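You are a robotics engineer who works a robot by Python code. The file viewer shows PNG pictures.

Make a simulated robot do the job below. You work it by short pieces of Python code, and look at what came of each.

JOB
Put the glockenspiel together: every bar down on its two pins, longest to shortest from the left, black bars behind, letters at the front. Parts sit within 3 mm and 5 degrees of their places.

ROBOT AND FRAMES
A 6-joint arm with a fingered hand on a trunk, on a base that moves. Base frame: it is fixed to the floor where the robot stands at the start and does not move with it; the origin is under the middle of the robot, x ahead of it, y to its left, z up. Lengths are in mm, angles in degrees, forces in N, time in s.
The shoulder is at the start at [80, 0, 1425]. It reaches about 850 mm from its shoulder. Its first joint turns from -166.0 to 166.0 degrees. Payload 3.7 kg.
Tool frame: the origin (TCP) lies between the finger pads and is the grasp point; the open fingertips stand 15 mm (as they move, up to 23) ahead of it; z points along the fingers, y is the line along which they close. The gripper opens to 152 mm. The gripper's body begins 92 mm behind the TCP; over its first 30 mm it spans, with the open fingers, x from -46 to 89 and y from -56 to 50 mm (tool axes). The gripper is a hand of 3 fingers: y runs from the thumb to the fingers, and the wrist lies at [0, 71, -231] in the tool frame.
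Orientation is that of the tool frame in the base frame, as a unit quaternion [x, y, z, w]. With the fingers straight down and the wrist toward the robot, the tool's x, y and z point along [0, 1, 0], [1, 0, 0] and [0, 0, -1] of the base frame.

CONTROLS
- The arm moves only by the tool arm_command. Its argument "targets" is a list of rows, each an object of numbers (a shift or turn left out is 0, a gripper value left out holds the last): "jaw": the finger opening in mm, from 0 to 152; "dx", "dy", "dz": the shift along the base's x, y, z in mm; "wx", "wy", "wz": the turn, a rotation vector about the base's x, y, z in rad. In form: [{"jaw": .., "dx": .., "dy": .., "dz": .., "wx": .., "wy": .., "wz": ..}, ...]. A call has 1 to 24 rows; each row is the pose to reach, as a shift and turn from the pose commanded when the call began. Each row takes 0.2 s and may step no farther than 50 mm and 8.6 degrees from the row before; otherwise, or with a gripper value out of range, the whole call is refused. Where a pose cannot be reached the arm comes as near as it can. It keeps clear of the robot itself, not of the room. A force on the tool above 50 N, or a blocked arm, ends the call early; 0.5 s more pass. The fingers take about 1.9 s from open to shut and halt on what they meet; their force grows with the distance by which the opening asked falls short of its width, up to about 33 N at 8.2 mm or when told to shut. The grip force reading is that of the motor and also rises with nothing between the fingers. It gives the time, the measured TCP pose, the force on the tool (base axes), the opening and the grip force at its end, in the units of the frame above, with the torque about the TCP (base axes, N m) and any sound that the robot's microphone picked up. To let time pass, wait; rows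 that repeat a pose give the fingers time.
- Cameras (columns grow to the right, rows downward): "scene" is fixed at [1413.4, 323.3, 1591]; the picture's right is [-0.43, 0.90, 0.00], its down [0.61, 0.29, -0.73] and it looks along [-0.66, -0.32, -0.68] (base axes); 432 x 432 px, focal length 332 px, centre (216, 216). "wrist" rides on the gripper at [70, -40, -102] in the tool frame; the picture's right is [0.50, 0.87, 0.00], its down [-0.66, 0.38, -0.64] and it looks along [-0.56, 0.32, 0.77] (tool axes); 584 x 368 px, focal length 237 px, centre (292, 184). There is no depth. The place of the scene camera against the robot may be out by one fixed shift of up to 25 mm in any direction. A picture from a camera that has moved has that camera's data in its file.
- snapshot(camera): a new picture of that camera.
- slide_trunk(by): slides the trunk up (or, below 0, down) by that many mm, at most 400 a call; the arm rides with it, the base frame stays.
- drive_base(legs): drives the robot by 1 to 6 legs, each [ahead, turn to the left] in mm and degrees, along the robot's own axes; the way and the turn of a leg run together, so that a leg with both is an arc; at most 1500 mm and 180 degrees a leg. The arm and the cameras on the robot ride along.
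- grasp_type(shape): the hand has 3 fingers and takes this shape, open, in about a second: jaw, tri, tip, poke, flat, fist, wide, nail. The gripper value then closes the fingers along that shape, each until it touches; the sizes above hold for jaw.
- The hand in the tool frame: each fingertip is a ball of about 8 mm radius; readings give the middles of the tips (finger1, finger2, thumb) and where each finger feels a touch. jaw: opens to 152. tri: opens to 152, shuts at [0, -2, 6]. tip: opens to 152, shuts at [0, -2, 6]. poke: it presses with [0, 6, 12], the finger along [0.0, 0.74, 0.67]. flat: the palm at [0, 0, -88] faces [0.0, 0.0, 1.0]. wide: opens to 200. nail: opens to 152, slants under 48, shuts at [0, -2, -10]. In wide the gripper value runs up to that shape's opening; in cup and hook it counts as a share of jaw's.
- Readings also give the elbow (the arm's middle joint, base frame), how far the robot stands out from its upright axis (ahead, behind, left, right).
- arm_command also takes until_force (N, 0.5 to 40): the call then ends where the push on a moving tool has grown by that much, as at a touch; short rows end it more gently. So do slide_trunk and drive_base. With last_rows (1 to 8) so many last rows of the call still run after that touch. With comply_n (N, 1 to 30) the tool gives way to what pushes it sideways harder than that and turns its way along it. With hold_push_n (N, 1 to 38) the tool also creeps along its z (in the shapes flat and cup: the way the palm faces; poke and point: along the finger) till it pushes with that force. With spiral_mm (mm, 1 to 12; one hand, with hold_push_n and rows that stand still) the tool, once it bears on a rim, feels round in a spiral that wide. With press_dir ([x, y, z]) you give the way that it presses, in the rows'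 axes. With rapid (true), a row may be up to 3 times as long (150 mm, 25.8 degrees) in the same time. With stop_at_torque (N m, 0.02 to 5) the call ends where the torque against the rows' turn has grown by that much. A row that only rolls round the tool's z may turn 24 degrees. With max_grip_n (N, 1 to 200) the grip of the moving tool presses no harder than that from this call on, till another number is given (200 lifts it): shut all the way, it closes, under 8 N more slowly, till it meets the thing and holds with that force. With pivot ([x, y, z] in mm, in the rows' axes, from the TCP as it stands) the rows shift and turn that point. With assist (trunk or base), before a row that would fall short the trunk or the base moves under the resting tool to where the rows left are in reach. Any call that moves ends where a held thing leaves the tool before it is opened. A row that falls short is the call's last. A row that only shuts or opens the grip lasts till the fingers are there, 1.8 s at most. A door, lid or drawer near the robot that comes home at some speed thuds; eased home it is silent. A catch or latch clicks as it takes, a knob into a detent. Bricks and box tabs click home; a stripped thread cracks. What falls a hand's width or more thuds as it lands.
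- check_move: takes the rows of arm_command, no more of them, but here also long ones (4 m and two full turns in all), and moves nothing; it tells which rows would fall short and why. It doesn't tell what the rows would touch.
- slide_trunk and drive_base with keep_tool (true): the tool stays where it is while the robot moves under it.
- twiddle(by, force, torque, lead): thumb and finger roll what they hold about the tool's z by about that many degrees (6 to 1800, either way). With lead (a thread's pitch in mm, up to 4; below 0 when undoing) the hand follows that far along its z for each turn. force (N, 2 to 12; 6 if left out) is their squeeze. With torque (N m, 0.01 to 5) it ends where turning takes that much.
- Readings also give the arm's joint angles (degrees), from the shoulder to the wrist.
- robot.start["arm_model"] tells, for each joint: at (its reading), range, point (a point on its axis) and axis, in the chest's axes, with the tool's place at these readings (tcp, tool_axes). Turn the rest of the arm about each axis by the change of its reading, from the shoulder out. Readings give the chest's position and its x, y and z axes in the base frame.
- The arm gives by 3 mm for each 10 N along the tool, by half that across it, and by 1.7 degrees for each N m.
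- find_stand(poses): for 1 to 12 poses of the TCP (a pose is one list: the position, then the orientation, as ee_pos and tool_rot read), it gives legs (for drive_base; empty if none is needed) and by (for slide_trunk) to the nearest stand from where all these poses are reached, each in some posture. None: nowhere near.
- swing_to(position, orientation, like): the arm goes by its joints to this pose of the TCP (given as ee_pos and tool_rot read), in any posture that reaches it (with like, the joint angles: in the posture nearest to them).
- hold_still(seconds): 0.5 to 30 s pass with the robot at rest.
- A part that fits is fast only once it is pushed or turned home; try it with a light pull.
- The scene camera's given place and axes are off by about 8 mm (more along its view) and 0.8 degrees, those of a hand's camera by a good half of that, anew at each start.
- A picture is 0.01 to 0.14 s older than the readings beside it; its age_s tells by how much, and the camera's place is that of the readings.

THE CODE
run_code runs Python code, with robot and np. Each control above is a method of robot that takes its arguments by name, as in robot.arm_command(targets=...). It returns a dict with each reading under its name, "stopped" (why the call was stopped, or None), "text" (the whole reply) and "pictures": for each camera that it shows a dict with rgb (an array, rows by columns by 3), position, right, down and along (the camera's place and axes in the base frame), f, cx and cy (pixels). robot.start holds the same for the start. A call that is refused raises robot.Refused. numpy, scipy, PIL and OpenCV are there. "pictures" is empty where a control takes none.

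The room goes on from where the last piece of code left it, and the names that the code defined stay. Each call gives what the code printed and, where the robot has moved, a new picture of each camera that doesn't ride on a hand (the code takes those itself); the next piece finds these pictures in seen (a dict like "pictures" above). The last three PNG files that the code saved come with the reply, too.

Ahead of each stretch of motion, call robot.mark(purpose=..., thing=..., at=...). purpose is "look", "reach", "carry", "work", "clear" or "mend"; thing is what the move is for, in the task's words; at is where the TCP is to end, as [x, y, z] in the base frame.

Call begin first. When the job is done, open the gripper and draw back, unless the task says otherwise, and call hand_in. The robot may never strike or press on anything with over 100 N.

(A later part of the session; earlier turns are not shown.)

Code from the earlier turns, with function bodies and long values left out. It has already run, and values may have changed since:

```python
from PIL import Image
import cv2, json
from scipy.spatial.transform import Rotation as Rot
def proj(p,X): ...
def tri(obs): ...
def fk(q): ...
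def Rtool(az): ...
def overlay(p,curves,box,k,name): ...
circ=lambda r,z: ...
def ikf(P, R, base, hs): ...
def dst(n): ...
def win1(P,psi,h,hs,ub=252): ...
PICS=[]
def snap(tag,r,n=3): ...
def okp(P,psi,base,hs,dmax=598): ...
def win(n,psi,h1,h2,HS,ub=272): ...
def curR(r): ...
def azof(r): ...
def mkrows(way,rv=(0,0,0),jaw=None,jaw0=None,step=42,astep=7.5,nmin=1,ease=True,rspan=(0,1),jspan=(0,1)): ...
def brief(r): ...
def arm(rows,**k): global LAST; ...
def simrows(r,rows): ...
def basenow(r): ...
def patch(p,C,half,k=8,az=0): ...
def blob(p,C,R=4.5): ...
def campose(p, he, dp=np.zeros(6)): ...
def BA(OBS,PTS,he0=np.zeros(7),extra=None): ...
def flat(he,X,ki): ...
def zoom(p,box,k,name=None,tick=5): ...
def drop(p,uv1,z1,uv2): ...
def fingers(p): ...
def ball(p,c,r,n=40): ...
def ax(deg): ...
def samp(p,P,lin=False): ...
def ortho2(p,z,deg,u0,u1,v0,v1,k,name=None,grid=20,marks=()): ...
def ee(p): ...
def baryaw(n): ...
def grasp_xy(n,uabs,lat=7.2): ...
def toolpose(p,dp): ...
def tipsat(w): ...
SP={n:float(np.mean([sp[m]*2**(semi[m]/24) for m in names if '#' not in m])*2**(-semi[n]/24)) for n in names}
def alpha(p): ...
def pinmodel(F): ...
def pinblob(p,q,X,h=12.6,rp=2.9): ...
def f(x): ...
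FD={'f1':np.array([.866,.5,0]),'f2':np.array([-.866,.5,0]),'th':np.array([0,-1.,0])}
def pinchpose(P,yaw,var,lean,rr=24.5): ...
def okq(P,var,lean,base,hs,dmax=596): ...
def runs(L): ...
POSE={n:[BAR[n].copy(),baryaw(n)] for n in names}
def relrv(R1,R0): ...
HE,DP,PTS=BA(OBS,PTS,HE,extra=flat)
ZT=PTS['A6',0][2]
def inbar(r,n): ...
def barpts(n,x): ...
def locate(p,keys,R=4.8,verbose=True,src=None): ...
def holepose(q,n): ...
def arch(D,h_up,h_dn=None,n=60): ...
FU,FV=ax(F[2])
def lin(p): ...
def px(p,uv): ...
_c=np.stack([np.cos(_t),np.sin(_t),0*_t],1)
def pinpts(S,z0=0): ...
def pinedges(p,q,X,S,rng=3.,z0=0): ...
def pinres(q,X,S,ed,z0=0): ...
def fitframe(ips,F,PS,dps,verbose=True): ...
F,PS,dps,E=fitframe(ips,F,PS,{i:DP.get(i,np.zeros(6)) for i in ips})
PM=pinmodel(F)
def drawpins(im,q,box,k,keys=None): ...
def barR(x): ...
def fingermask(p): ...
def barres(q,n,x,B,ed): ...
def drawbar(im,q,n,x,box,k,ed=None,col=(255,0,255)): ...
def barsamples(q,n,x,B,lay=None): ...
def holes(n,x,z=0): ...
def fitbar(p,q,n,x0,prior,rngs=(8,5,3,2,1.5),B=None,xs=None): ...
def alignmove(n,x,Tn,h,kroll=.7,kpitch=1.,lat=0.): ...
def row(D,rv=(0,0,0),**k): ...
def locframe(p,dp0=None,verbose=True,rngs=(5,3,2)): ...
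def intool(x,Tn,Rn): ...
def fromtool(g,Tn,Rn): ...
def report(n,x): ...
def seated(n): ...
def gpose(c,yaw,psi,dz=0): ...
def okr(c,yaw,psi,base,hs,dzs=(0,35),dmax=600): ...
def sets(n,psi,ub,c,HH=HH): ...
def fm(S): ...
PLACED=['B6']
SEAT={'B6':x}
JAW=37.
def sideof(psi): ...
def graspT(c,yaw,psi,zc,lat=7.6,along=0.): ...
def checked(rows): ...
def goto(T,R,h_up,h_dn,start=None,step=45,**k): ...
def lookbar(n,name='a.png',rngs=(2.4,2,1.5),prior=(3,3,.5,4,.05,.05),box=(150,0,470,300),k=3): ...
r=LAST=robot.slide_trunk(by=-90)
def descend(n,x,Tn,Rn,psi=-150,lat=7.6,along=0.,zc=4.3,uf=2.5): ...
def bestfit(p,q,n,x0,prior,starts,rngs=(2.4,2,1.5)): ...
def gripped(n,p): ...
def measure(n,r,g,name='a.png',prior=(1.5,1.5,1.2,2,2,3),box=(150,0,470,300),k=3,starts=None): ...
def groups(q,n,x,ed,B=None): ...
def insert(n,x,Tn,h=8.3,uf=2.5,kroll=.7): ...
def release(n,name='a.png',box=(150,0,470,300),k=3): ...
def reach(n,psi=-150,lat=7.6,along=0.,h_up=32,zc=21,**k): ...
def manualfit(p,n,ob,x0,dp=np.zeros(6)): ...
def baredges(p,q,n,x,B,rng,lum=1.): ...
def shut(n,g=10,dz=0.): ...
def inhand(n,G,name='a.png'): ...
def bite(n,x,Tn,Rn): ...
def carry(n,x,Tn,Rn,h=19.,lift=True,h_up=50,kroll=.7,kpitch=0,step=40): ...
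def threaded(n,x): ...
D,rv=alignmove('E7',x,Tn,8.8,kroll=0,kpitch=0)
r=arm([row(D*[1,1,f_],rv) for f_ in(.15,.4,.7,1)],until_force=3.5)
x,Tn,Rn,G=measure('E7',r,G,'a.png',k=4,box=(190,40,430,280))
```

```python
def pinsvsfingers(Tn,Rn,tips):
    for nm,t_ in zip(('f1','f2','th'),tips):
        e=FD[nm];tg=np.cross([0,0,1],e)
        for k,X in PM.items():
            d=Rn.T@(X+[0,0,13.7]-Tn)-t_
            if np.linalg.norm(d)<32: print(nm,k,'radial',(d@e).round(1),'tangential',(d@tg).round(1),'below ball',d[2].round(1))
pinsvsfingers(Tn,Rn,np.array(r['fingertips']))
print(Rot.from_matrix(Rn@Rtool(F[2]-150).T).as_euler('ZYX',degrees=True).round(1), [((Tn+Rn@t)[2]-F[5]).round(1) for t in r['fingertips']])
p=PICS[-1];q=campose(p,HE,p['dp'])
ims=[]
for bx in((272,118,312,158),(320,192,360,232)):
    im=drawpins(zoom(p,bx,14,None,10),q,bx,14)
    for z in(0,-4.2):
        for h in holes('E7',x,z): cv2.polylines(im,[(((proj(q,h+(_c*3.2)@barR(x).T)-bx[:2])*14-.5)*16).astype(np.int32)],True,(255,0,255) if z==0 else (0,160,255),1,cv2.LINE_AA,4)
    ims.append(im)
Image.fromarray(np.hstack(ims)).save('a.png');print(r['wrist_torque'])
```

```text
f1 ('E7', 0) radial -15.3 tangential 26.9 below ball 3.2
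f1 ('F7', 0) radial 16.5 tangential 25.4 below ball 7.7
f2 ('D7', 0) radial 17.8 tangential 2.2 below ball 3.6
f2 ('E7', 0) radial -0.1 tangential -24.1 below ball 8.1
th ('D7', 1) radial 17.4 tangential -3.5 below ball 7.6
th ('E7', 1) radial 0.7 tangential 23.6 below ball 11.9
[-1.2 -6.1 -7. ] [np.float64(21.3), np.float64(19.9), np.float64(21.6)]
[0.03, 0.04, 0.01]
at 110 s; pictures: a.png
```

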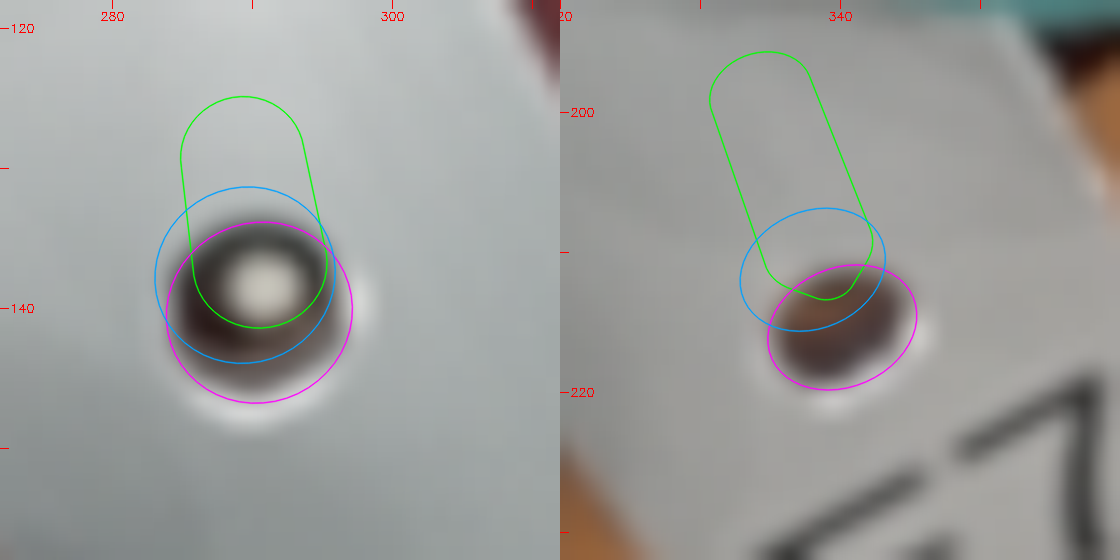

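```python
D,rv=alignmove('E7',x,Tn,9.6,kroll=-1.1,kpitch=0);print(D,np.degrees(rv))
r=arm([row(D*[f_,f_,f_**1.3],rv*f_) for f_ in(.25,.5,.75,1)],until_force=4);print(r['fingertips'],r.get('touch'))
x,Tn,Rn,G=measure('E7',r,G,'a.png',k=4,box=(190,40,430,280));bite('E7',x,Tn,Rn)
```

```text
[-0.11100538 -0.1568996  -1.91022116] [ 5.06588737  0.71582224 -0.11331555]
t 111.0 ee [777.4, -371.4, 845.9] az -143.67 F [0.4, 0.6, 0.1] w 27.8 g 9.9 q [44.1, 48.2, 0.0, 53.1, 42.0, -90.4, 99.1] stop None
[[24.3, 13.9, -8.2], [-14.5, 8.7, -13.1], [-0.2, -18.2, -12.2]] [[18.5, 14.2, -0.8], [-9.1, 10.5, -6.0], [5.6, -12.1, -4.8]]
pins 8 0 dp [-0.16  0.06  0.28] [-0.02  0.   -0.07] med 0.11
in tool [11.05  4.99 -5.66] shift [ 0.1 -0.1  0.   0.  -0.  -0.1] edges 91 score 302 sd [0.18 0.1  0.45 0.09 0.29 1.06 0.08 0.29]
yaw err 0.1 pitch 0.6 roll 9.6 | pin minus hole (along,left,height): [[-0.09, -0.42, 10.4], [-0.09, -0.52, 9.8]]
touch in bar axes [[-4.2, -11.8, -2.8], [-14.3, 14.7, -4.3], [12.6, 12.6, -2.4]]
at 111 s; pictures: scene, a.png
```

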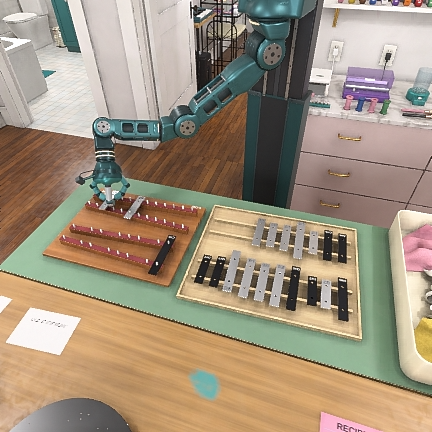

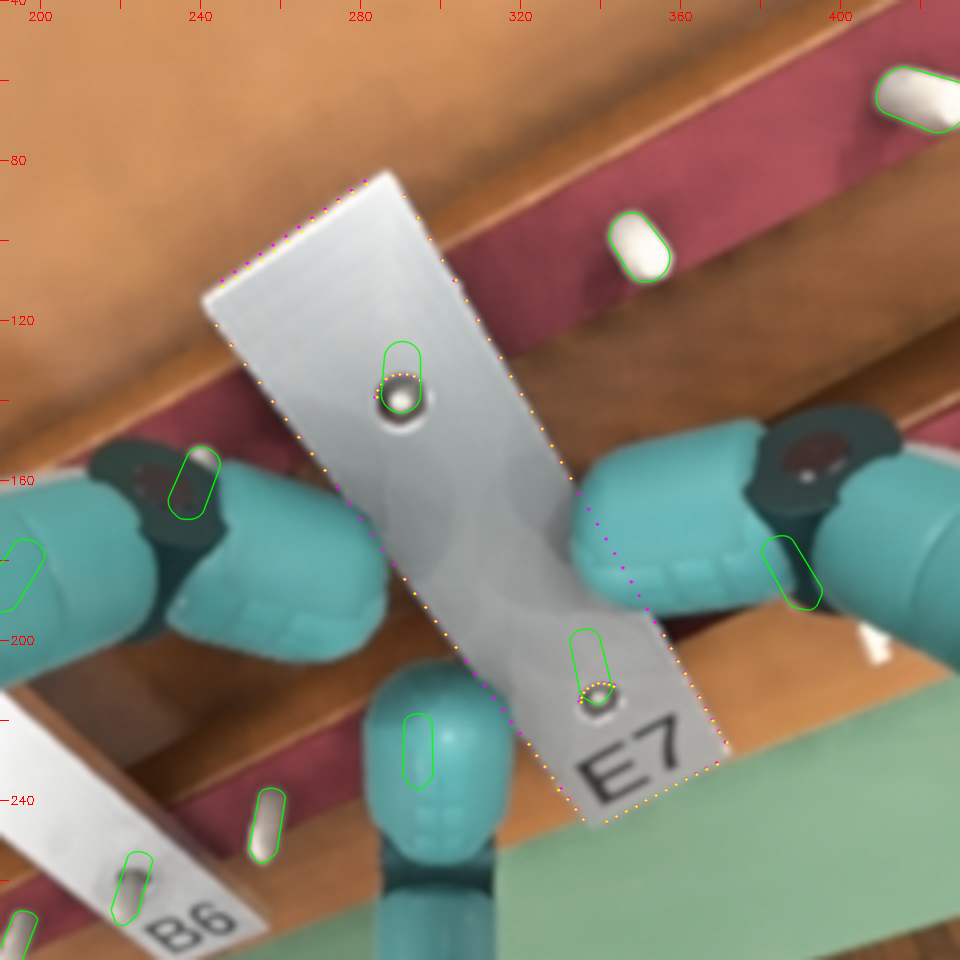

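```python
def release(n,name='a.png',box=(150,0,470,300),k=3,psi=-150):
    robot.mark(purpose='clear',thing='bar '+n,at=(np.array(LAST['ee_pos'])+[0,0,25]).round().tolist())
    rs=np.hypot(*np.array(LAST['fingertips'])[0 if psi in(-150,30) else 2,:2]);jaw=float(np.clip(2*(rs-7.5)-1,JAW,41))
    d=-FV*sideof(psi)*1.5+[0,0,.5]
    r=arm([row(d*.4,jaw=jaw),row(d,jaw=jaw),row(d,jaw=jaw)],max_grip_n=200);print(jaw,r['fingertips'],r.get('touch'))
    p=snap('rel'+n,r);dp=locframe(p);p['dp']=dp;q=campose(p,HE,dp)
    sc,x,ed,sd=bestfit(p,q,n,seated(n),(1,1,3,1.5,3,5),[(0,0,0,0),(0,0,2,0),(0,0,4,0)],(3,2,1.5));print('SEATED?',n,'score',round(sc),end=' ');report(n,x)
    if name: Image.fromarray(drawbar(zoom(p,box,k,None,20),q,n,seated(n),box,k)).save(name)
    SEAT[n]=x;PLACED.append(n);globals()['JAWNOW']=jaw;return x
release('E7',box=(190,40,430,280),k=4);
```

```text
t 112.4 ee [778.7, -373.5, 848.4] az -143.58 F [1.6, -1.9, 3.8] w 40.5 g 0.1 q [44.3, 49.0, 0.0, 51.9, 42.0, -90.2, 98.6] stop None
39.98928468912601 [[24.2, 13.8, -10.3], [-26.1, 15.1, -10.2], [-0.1, -29.3, -9.7]] [None, [-33.6, 14.1, -5.7], None]
pins 8 0 dp [-0.63 -0.44  0.34] [ 0.06 -0.01  0.02] med 0.12
SEATED? E7 score 318 yaw err 0.51 pitch 0.3 roll 1.0 | pin minus hole (along,left,height): [[1.12, 0.65, -0.7], [1.12, 0.16, -1.0]]
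at 112 s; pictures: scene, a.png
```

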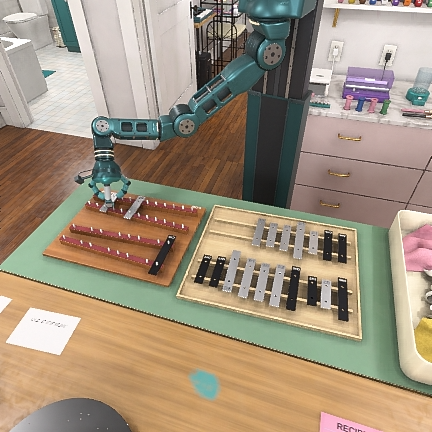

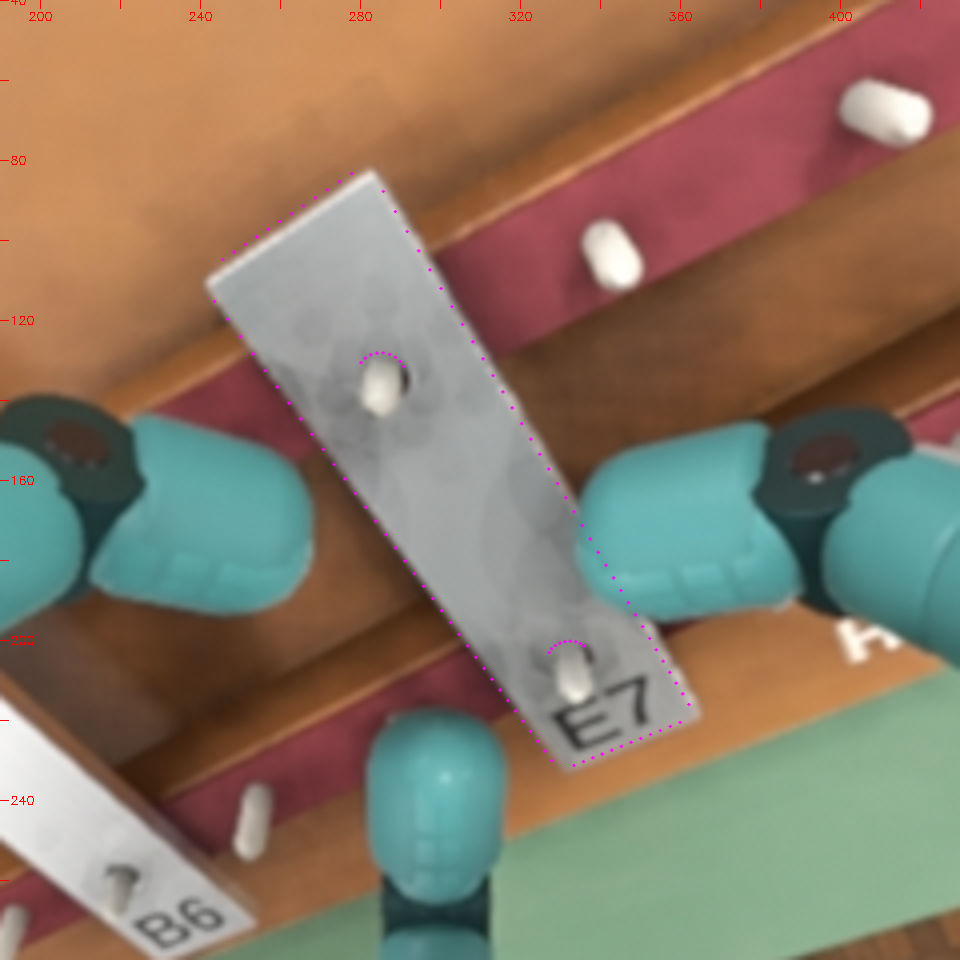

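```python
def reach(n,psi=-150,lat=7.2,along=0.,h_up=32,zc=21,**k):
    T,R=graspT(POSE[n][0],POSE[n][1],psi,ZT+zc,lat,along)
    robot.mark(purpose='reach',thing='bar '+n,at=(T-[0,0,zc-4]).round().tolist())
    rows=mkrows(arch(T-np.array(LAST['ee_pos']),h_up,10),relrv(R,curR(LAST)),step=45,rspan=(.12,.9))
    if JAWNOW!=JAW:
        for w_ in rows[2:]: w_['jaw']=JAW-(.2 if JAWNOW-JAW<3.1 else 0)
        globals()['JAWNOW']=JAW
    arm(checked(rows),max_grip_n=200);return lookbar(n,**k)
def grab(n,x,Tn,Rn,psi=-150,lat=7.2,along=0.,zc=4.1,g=7.5,name='b.png'):
    x=x.copy();x[2]=ZT+.5*(x[2]-ZT)
    descend(n,x,Tn,Rn,psi,lat,along,zc,uf=3);r=shut(n,g)
    p=snap('grip'+n,r);x,Tn,Rn=gripped(n,p);bite(n,x,Tn,Rn);box=(150,0,470,300)
    if name: Image.fromarray(drawbar(zoom(p,box,3,None,20),campose(p,HE),n,x,box,3)).save(name)
    return x,Tn,Rn,intool(x,Tn,Rn)
x,Tn,Rn=reach('A6')
assert np.abs(x[:2]-POSE['A6'][0][:2]).max()<2
x,Tn,Rn,G=grab('A6',x,Tn,Rn)
```

```text
t 115.9 ee [681.6, 140.9, 833.5] az -141.54 F [-0.5, -0.2, 0.4] w 36.5 g 0.0 q [-22.6, 8.6, 0.0, 120.9, 12.2, -91.1, 165.4] stop None
A6 seen minus map [-0.22 -0.66  0.54  0.46 -0.    0.  ] edges 103 score 340 med 0.33
t 117.5 ee [685.0, 138.7, 821.1] az -140.82 F [0.6, 0.7, 1.3] w 36.8 g 0.1 q [-21.8, 8.0, 0.0, 118.7, 13.2, -88.6, 163.5] stop stopped in row 4: the force on the tool changed by as much as was asked; the commanded pose now lies on the row's line, as far along as the tool got
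descend [  2.7  -1.5 -15.2] [-0.1 -0.2  0.8]
tips [[0.9, -20.1, 6.7], [-21.7, 19.9, 6.3], [24.7, 19.7, 7.7]] touch [None, [-20.0, 12.8, -1.0], [21.9, 12.4, -1.1]]
t 118.5 ee [685.0, 138.9, 821.1] az -140.82 F [-1.1, -0.1, 0.4] w 19.7 g 0.0 q [-21.8, 8.0, 0.0, 118.7, 13.2, -88.6, 163.5] stop None
tips [[0.7, -15.7, 6.7], [-11.6, 14.3, 6.6], [14.6, 14.0, 6.6]] touch [None, None, [14.6, 13.5, -1.6]]
gripped: moved by [-0.   1.9 -0.4 -0.6 -0.  -0.2] score 259 in tool [ 3.6  3.1 -2.7]
touch in bar axes [None, None, [14.5, 12.0, -1.0]]
at 119 s; pictures: scene, a.png, b.png
```

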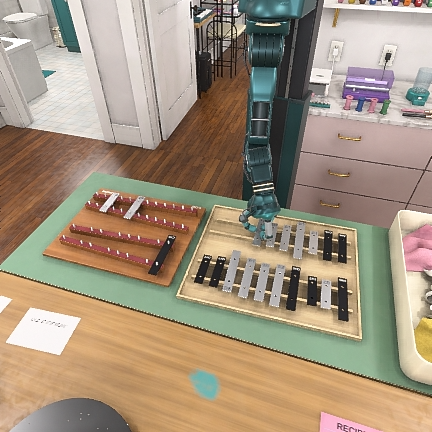

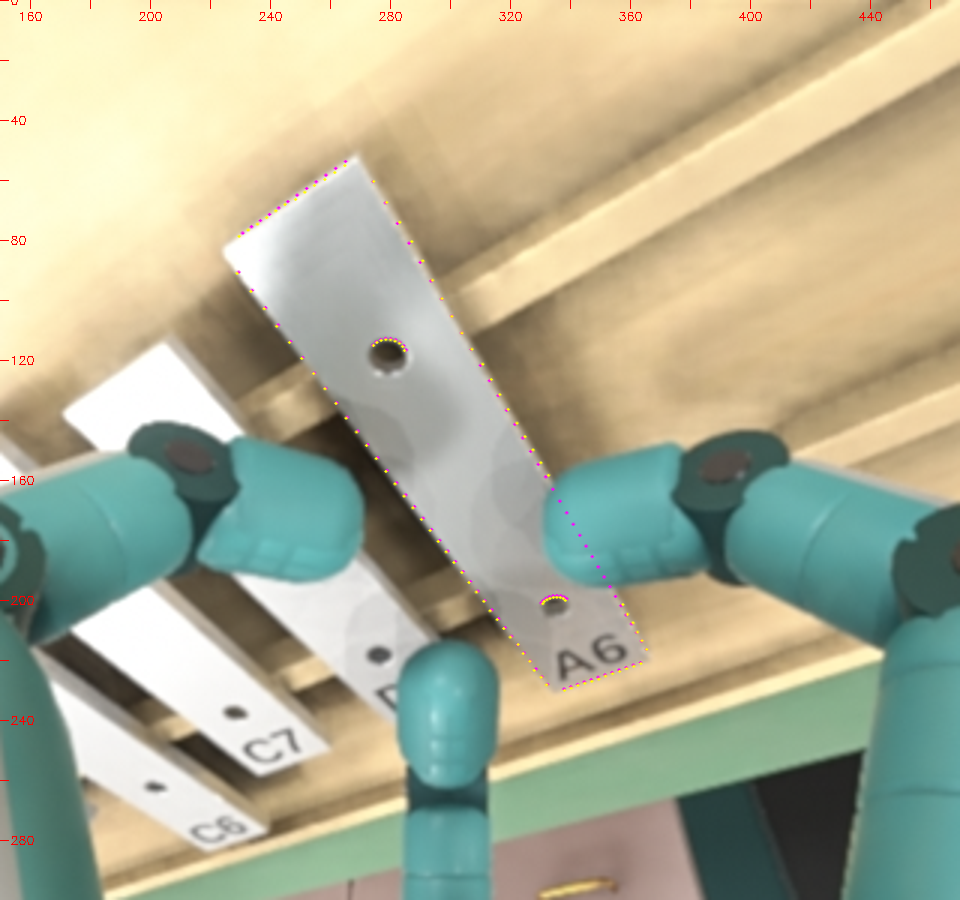

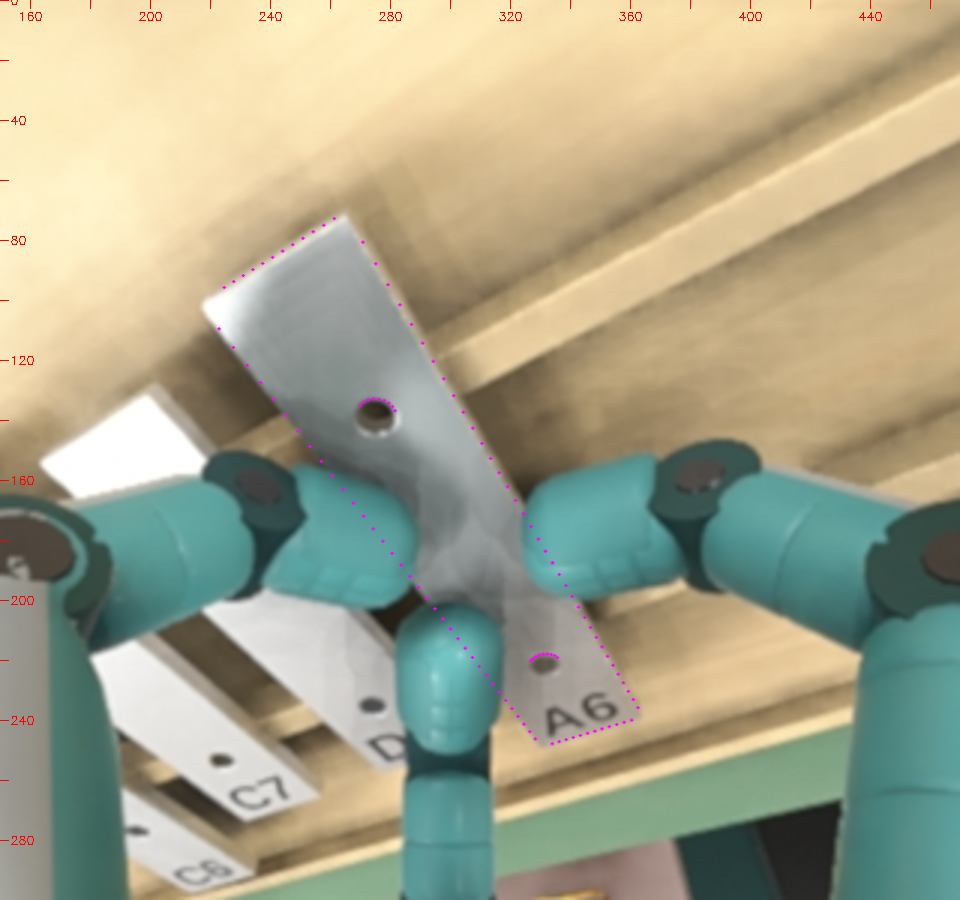

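```python
import inspect, time
p=robot.snapshot(camera='wrist');print(p['text'])
Image.fromarray(p['pictures']['wrist']['rgb']).resize((1168,736),Image.LANCZOS).save('a.png')
```

```text
taken
at 119 s; pictures: a.png
```

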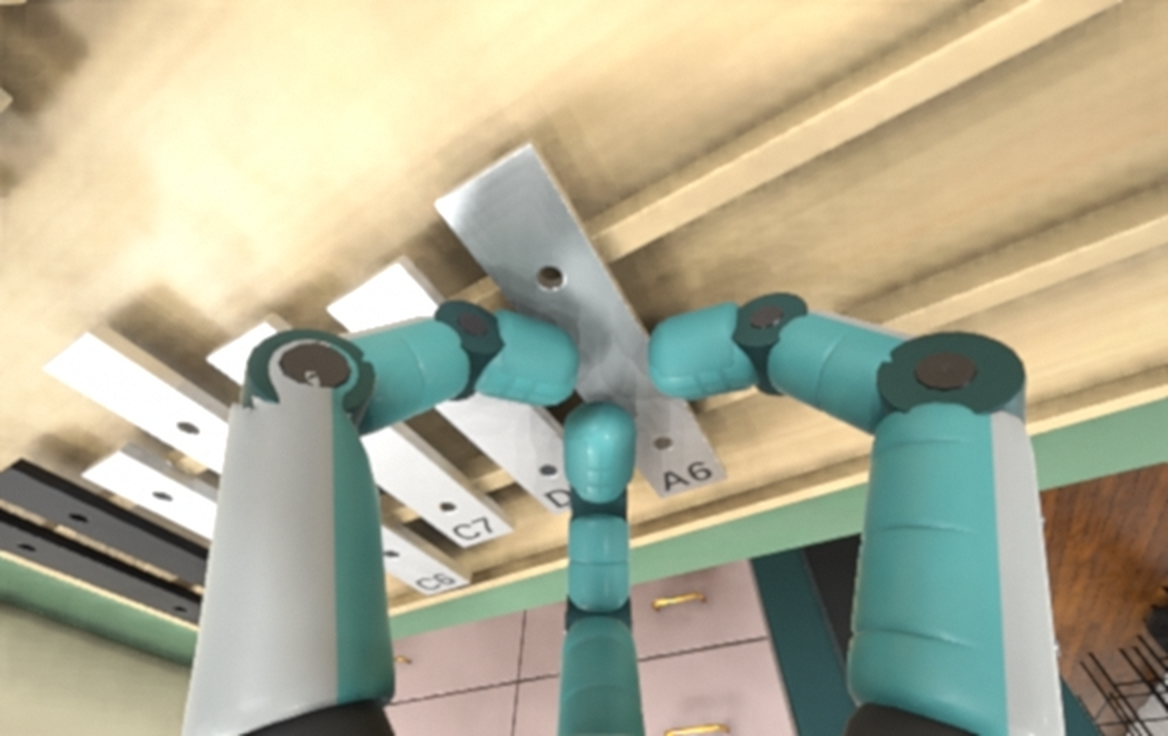

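```python
print(LAST['text']);print(POSE['A6'],JAW,JAWNOW)
robot.mark(purpose='mend',thing='bar A6',at=[685,139,828])
r=arm([row([0,0.3,4],jaw=30.),row([0,.6,7],jaw=37.),row([0,.6,7],jaw=37.)],max_grip_n=200);JAWNOW=37
x,Tn,Rn=lookbar('A6');inbar(r,'A6');print(r['fingertips'])
```

```text
clock: 118.5
ee_pos: [685.0, 138.9, 821.1]
tool_rot: [0.903, -0.429, -0.001, 0.0]
ft_force: [-1.1, -0.1, 0.4]
mean force: [0.27, 0.02, 1.13]
wrist_torque: [-0.01, -0.02, 0.03]
gripper_width: 19.7
grip_force: 0.0
shape: nail
fingertips: [[18.9, 11.2, -9.9], [-13.2, 6.9, -9.8], [0.1, -15.7, -9.8]]
touch: [-, -, [0.6, -15.4, -1.6]]
joint angles: [-21.8, 8.0, 0.0, 118.7, 13.2, -88.6, 163.5]
elbow: [410.9, 22.5, 923.4]
joints allow a turn about the tool's z of: [10.0, -60.0]
trunk travel left (down, up): [-617.0, 223.0]
robot x, y, heading: [252.2, -0.2, -3.1]
stands out: [529.0, 268.0, 304.0, 304.0]
chest position: [253.0, 1.3, 1256.2]
chest axes: [[0.9983, -0.0581, 0.0001], [0.0581, 0.9983, 0.0], [0.0, 0.0, 1.0]]
stops so far: 1
[array([685.09219264, 132.52073531, 824.30095788]), np.float64(9.271444619918613)] 37.0 37.0
t 119.6 ee [686.1, 140.0, 828.1] az -140.82 F [0.8, 0.1, 0.1] w 36.3 g 0.1 q [-21.8, 8.7, 0.0, 119.4, 13.2, -90.0, 163.9] stop None
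A6 seen minus map [ 0.08  2.38 -0.66 -0.6  -0.    0.  ] edges 97 score 270 med 0.49
tips [[2.1, -19.2, 13.6], [-20.6, 19.9, 13.8], [26.1, 21.1, 14.7]] touch []
[[22.8, 13.3, -9.8], [-22.4, 13.4, -9.9], [-0.1, -27.6, -10.9]]
at 120 s; pictures: scene, a.png
```

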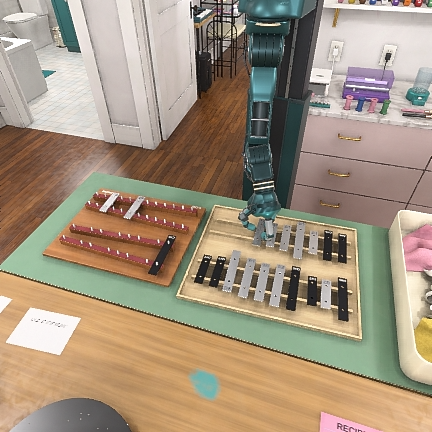

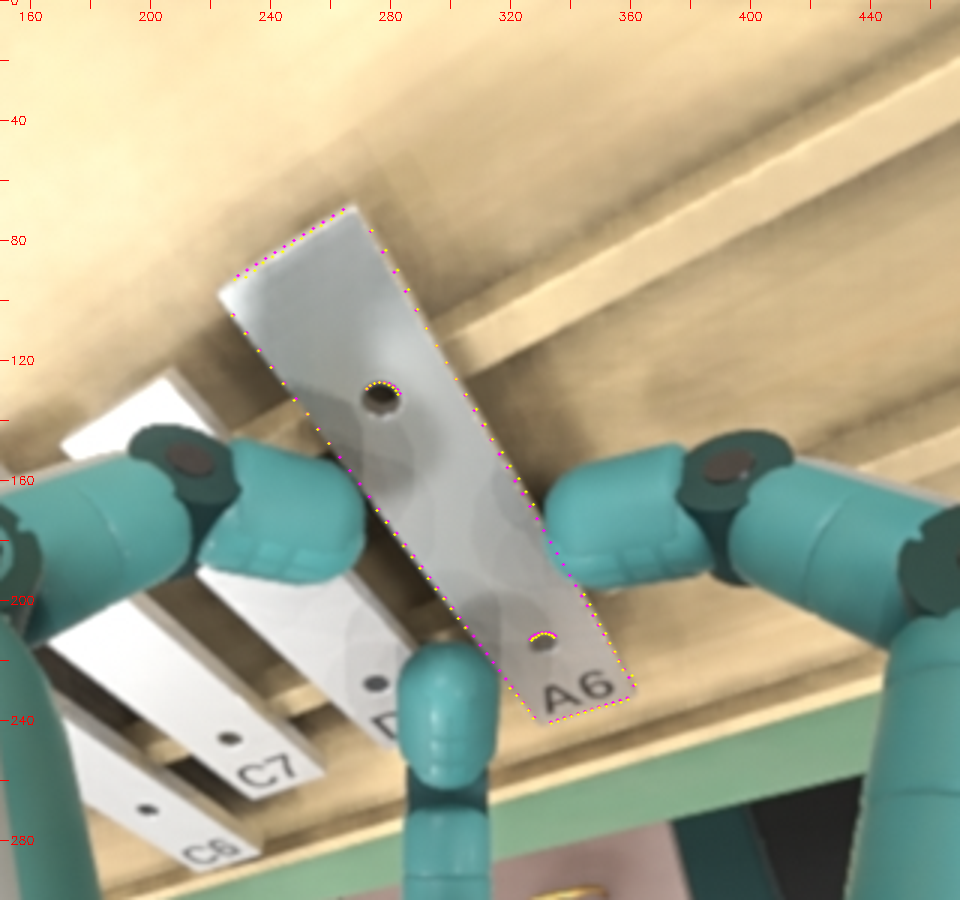

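```python
for p in PICS:
    if p['tag'][:3] in('gri','lif','pre','rel') : print(p['tag'],p['ee'],np.hypot(p['tips'][:,0],p['tips'][:,1]).round(1),p['tips'][:,2])
print(FD);print({n:(POSE[n][0].round(1).tolist(),round(POSE[n][1],1)) for n in POSE});print(SP)
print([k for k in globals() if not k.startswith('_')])
```

```text
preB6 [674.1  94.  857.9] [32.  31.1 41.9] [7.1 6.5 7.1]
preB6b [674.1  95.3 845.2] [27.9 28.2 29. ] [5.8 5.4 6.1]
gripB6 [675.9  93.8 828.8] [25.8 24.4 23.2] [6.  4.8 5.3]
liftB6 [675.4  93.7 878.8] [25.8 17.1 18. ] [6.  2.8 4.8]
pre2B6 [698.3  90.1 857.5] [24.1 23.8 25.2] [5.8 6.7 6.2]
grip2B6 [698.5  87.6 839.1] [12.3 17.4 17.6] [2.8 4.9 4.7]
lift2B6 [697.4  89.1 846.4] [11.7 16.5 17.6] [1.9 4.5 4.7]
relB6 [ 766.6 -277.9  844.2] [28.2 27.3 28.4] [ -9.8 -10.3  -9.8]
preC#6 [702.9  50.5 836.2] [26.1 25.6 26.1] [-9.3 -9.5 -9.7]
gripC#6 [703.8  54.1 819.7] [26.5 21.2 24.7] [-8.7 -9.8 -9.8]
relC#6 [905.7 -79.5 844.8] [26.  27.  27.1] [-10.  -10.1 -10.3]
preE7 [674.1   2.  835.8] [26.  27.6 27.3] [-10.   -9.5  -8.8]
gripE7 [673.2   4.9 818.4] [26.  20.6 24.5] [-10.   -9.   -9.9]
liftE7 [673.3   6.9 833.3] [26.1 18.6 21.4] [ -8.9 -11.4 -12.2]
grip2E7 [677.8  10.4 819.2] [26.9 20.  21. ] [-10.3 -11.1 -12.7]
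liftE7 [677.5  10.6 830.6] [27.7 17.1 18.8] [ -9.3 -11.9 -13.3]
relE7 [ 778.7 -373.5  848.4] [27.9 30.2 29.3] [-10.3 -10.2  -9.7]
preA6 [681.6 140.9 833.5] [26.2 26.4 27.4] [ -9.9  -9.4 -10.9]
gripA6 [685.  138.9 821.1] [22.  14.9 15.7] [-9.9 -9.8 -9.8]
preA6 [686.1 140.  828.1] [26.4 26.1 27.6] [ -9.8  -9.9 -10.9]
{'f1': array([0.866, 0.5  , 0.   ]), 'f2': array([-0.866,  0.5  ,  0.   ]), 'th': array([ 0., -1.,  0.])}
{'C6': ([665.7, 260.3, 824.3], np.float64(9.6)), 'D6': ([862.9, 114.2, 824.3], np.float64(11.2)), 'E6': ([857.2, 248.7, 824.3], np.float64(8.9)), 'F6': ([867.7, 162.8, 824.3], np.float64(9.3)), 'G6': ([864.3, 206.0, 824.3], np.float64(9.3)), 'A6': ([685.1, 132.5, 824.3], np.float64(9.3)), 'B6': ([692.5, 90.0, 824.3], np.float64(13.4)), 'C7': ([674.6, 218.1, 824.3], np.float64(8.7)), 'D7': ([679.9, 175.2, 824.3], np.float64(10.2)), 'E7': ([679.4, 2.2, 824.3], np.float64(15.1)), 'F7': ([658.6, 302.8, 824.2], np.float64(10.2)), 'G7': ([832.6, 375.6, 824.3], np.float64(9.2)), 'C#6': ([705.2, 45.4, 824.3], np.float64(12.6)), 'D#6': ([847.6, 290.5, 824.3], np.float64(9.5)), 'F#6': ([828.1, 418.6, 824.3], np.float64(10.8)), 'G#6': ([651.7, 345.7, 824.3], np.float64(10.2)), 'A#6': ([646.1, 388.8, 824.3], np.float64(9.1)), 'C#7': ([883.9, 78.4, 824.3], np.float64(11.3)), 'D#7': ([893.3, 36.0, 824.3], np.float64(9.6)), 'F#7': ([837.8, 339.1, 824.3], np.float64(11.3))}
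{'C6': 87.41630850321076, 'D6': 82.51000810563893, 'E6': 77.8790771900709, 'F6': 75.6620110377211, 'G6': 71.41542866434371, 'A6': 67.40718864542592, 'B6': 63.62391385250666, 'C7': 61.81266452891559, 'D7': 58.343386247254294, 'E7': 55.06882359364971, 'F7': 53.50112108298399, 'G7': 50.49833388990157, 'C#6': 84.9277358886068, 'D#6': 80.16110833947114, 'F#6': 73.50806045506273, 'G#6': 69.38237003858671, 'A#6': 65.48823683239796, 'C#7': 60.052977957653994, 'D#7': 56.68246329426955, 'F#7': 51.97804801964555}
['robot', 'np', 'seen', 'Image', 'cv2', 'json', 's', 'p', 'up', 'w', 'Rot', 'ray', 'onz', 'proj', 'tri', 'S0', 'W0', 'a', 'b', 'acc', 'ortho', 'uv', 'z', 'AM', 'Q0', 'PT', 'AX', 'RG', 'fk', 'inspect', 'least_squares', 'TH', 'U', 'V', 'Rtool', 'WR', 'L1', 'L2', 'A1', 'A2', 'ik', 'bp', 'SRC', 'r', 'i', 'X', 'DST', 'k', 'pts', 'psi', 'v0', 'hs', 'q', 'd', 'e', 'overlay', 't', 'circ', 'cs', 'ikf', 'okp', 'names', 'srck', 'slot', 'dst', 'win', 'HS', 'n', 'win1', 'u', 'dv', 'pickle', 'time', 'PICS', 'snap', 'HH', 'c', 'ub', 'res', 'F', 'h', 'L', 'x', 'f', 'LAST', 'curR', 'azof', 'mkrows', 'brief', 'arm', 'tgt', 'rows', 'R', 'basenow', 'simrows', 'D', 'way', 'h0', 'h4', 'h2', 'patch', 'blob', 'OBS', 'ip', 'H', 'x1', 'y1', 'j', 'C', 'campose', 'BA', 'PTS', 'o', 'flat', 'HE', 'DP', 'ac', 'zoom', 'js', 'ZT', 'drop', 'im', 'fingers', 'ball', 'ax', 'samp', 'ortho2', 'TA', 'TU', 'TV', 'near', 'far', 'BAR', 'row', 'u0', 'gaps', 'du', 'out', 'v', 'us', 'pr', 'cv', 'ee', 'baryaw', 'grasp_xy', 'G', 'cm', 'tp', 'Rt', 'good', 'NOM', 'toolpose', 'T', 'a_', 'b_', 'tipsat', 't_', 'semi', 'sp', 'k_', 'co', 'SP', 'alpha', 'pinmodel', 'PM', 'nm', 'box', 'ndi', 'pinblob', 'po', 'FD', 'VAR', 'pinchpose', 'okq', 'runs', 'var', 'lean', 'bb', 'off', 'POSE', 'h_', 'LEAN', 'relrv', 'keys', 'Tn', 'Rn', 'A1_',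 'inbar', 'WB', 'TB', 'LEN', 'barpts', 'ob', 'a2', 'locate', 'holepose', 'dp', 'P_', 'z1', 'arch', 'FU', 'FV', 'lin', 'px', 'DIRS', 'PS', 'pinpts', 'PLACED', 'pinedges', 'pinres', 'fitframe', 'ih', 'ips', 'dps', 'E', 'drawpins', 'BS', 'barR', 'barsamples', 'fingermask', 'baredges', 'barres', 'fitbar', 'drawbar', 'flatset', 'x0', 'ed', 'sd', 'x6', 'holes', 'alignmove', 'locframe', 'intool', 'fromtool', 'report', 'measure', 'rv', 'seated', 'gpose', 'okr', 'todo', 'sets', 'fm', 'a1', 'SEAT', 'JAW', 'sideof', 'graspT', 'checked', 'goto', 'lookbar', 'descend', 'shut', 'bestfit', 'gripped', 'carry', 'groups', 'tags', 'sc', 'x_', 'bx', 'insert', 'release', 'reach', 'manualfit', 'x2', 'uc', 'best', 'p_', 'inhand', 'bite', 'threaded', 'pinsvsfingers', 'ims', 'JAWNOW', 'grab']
at 120 s; pictures: none, as the robot has not moved
```

```python
def tipsinbar(r,n):
    a_,b_=ax(POSE[n][1]);R=curR(r)
    return np.array([(np.array(r['ee_pos'])+R@t-POSE[n][0])@np.stack([a_,b_,[0,0,1]],1) for t in r['fingertips']])
def grab(n,x,Tn,Rn,psi=-150,pair=21.7,along=0.,zc=4.1,g=7.5,name='b.png',zmax=5.6):
    x=x.copy();x[2]=ZT+.5*(x[2]-ZT);tp=np.array(LAST['fingertips']);rr=np.hypot(tp[:,0],tp[:,1])
    ip=[1,2] if psi in(-150,30) else [0,1]
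    lat=pair-rr[ip].mean()/2
    r=descend(n,x,Tn,Rn,psi,lat,along,zc,uf=3);tb=tipsinbar(r,n)
    if tb[:,2].mean()>zmax+(x[2]-ZT): raise RuntimeError('nails not down: %s'%tb.round(1))
    return close(n,g,name)
def close(n,g=7.5,name='b.png'):
    r=shut(n,g)
    p=snap('grip'+n,r);x,Tn,Rn=gripped(n,p);bite(n,x,Tn,Rn);box=(150,0,470,300)
    if name: Image.fromarray(drawbar(zoom(p,box,3,None,20),campose(p,HE),n,x,box,3)).save(name)
    if sum(t is not None for t in (r.get('touch') or []))<3: print('!!! fewer than three touches')
    return x,Tn,Rn,intool(x,Tn,Rn)
n='A6'
robot.mark(purpose='mend',thing='bar A6',at=[684,143,818])
x,Tn,Rn,G=grab(n,x,Tn,Rn)
```

```text
t 120.7 ee [681.8, 142.8, 820.7] az -140.82 F [0.4, 0.6, 3.1] w 36.6 g 0.0 q [-22.6, 7.8, 0.0, 118.5, 12.8, -88.1, 164.1] stop None
descend [-2.1  3.1 -9.6] [-0.  -0.1 -0.5]
tips [[-2.0, -18.1, 6.1], [-25.0, 21.9, 7.2], [21.6, 22.4, 7.3]] touch [None, [-25.3, 27.1, -1.0], None]
Traceback (most recent call last):
  File "code90", line 19, in <module>
    x,Tn,Rn,G=grab(n,x,Tn,Rn)
              ~~~~^^^^^^^^^^^
  File "code90", line 9, in grab
    if tb[:,2].mean()>zmax+(x[2]-ZT): raise RuntimeError('nails not down: %s'%tb.round(1))
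                                      ^^^^^^^^^^^^^^^^^^^^^^^^^^^^^^^^^^^^^^^^^^^^^^^^^^^^
RuntimeError: nails not down: [[ -2.  -18.1   6.1]
 [-25.   21.9   7.2]
 [ 21.6  22.4   7.3]]
at 121 s; pictures: scene
```

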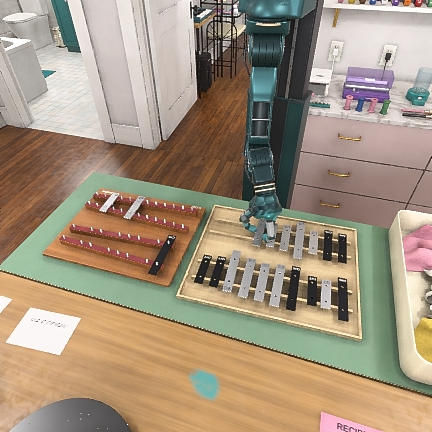

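```python
a_,b_=ax(POSE[n][1])
r=arm([row(-b_*2+a_*.7),row(-b_*4.0+a_*1.5+[0,0,-.3])],until_force=4);inbar(r,n);print(r['fingertips'],r.get('touch'))
p=snap('down'+n,r);x,Tn,Rn=gripped(n,p);box=(150,0,470,300)
Image.fromarray(drawbar(zoom(p,box,3,None,20),campose(p,HE),n,x,box,3)).save('a.png')
```

```text
t 121.6 ee [686.1, 139.4, 818.3] az -140.82 F [0.6, -0.5, -0.5] w 37.7 g 0.0 q [-21.7, 7.9, 0.0, 118.1, 13.3, -88.0, 163.3] stop None
tips [[1.7, -22.1, 3.8], [-23.1, 17.8, 3.7], [25.3, 18.4, 4.9]] touch []
[[22.8, 13.3, -9.8], [-24.2, 14.4, -9.6], [-0.1, -27.6, -10.9]] None
gripped: moved by [ 0.1 -3.2 -0.1  0.3  0.1  0.6] score 285 in tool [ 5.1  5.  -5.4]
at 122 s; pictures: scene, a.png
```

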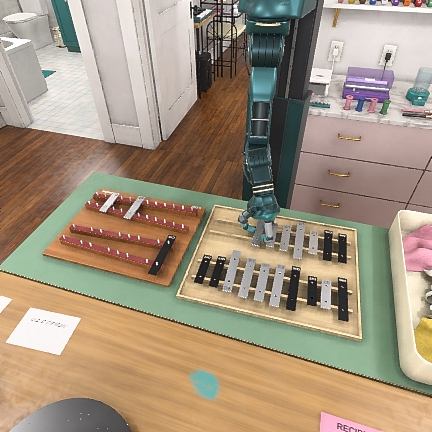

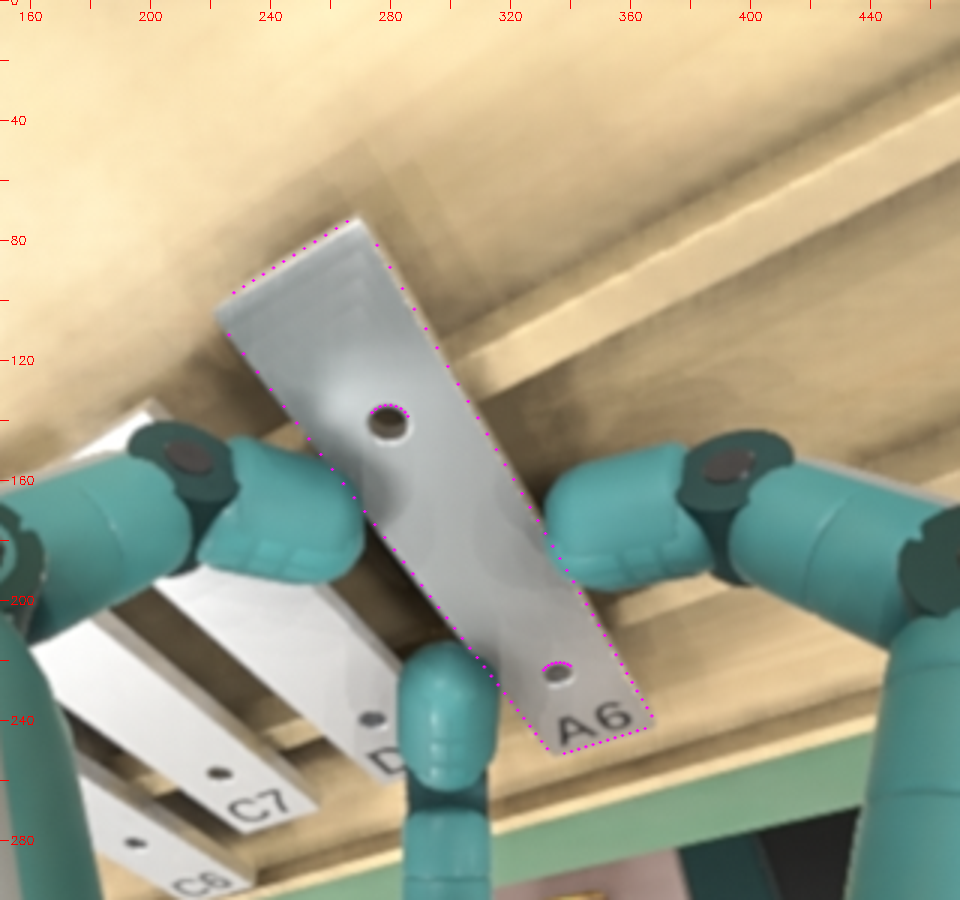

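```python
POSE[n]=[np.r_[x[:2],ZT],x[3]]
robot.mark(purpose='reach',thing='bar A6',at=[686,139,818])
x,Tn,Rn,G=close(n)
```

```text
t 122.8 ee [686.1, 139.7, 818.3] az -141.34 F [-0.6, 0.3, 1.4] w 32.0 g 7.2 q [-21.9, 7.8, 0.0, 118.2, 12.8, -87.8, 163.9] stop None
tips [[1.7, -18.0, 3.4], [-16.7, 19.1, 4.1], [23.0, 19.5, 4.9]] touch [[0.6, -12.7, -1.6], [-14.4, 11.6, -3.4], [21.7, 13.2, -3.1]]
gripped: moved by [-0.6 -1.3 -0.1  1.8  0.1  0.5] score 273 in tool [ 6.5  6.5 -5.5]
touch in bar axes [[0.6, -11.7, -1.0], [-13.6, 13.0, -3.1], [22.5, 13.5, -2.7]]
at 123 s; pictures: scene, b.png
```

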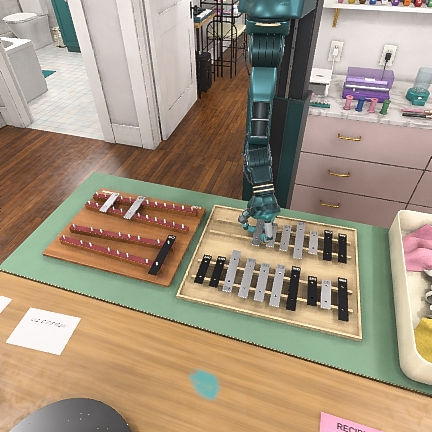

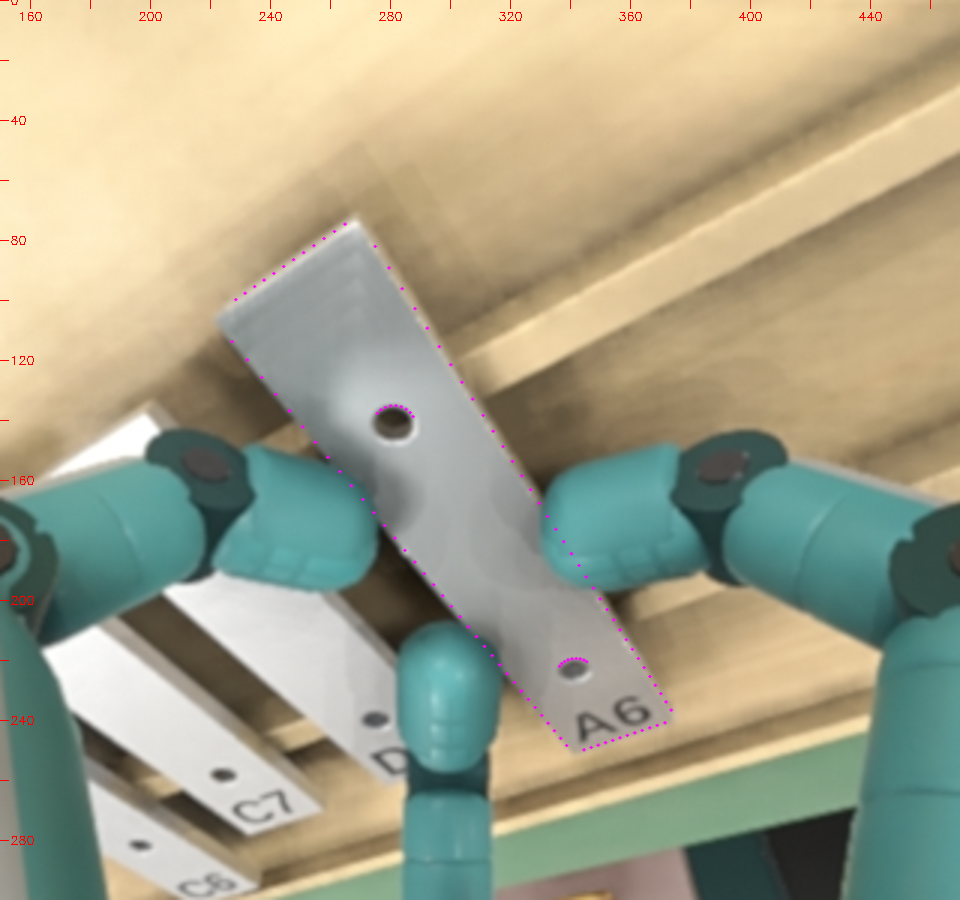

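```python
r=carry(n,x,Tn,Rn,kroll=0)
x,Tn,Rn,G=measure(n,r,G);bite(n,x,Tn,Rn)
```

```text
t 126.4 ee [762.5, -245.3, 854.9] az -143.64 F [-0.1, -0.2, -0.9] w 30.3 g 7.9 q [33.7, 33.8, 0.0, 84.4, 38.9, -101.3, 120.4] stop None
[[23.6, 12.7, -9.3], [-17.4, 10.1, -11.2], [0.1, -20.7, -11.7]] [[17.1, 14.0, -0.7], [-9.2, 10.7, -2.2], [4.7, -14.2, -4.2]]
pins 8 0 dp [0.4  0.67 0.63] [-0.07 -0.   -0.07] med 0.11
in tool [ 8.23  6.52 -4.8 ] shift [ 1.  -1.4 -0.7 -0.3  1.3  4.5] edges 92 score 274 sd [0.18 0.13 0.48 0.1  0.28 0.74 0.36 0.3 ]
yaw err 0.08 pitch 1.2 roll 4.8 | pin minus hole (along,left,height): [[-1.47, -0.17, 18.4], [-1.46, -0.27, 17.0]]
touch in bar axes [[-2.3, -11.7, -3.2], [-11.9, 13.1, -4.0], [16.6, 12.8, -1.3]]
at 126 s; pictures: scene, a.png
```

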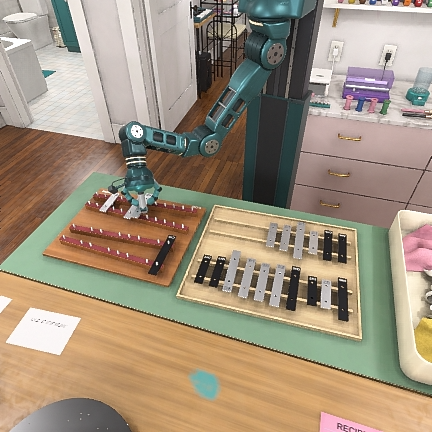

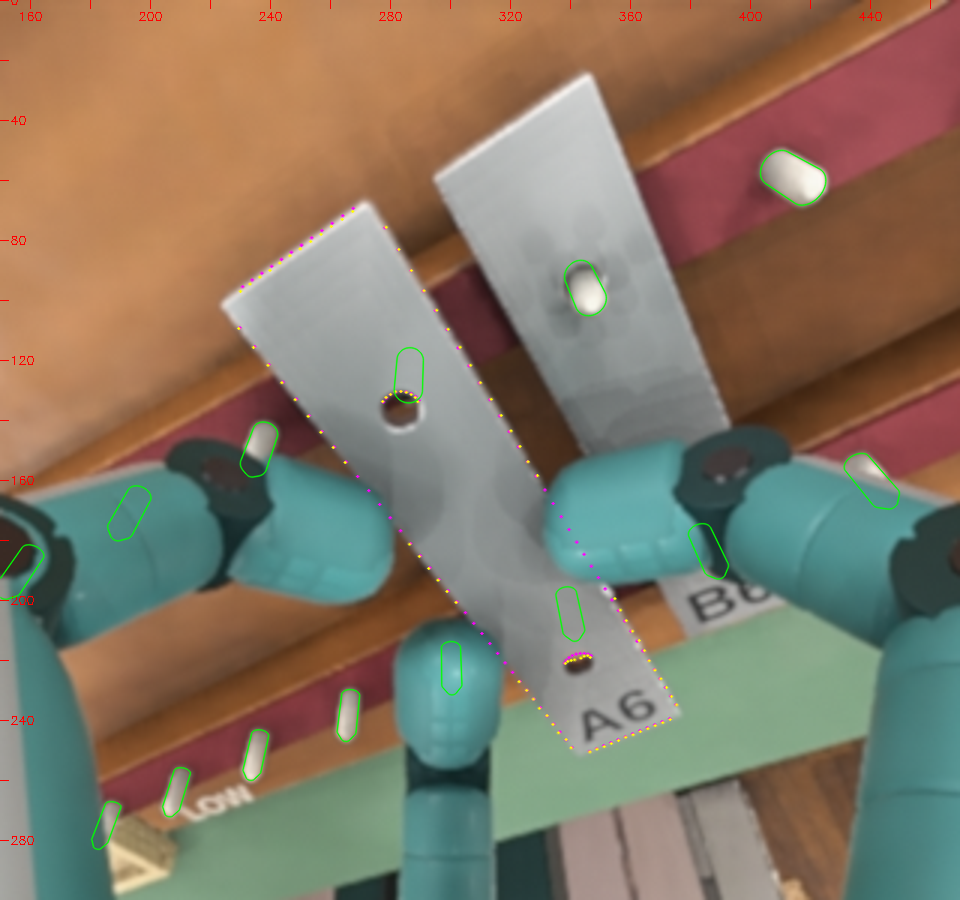

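```python
r=insert(n,x,Tn,h=8.5,uf=3.2,kroll=0.)
x,Tn,Rn,G=measure(n,r,G);print(threaded(n,x))
```

```text
insert [-1.4 -0.3 -9.2] [ 0.2 -1.2 -0.1]
t 127.9 ee [761.9, -245.5, 845.7] az -143.74 F [-0.1, 0.8, -0.4] w 30.3 g 7.2 q [34.4, 32.8, 0.0, 83.9, 39.7, -99.9, 119.0] stop None
[[16.2, 14.1, -1.3], [-8.9, 10.5, -3.0], [5.3, -14.5, -3.3]]
pins 8 0 dp [0.26 0.06 0.44] [0.   0.1  0.04] med 0.13
in tool [ 8.37  6.42 -4.63] shift [ 0.2 -0.  -0.2  0.1  0.2  0.1] edges 93 score 306 sd [0.16 0.12 0.4  0.09 0.23 0.71 0.29 0.31]
yaw err 0.14 pitch 0.5 roll 5.2 | pin minus hole (along,left,height): [[-0.0, 0.62, 8.7], [-0.0, 0.46, 8.2]]
True
at 128 s; pictures: scene, a.png
```

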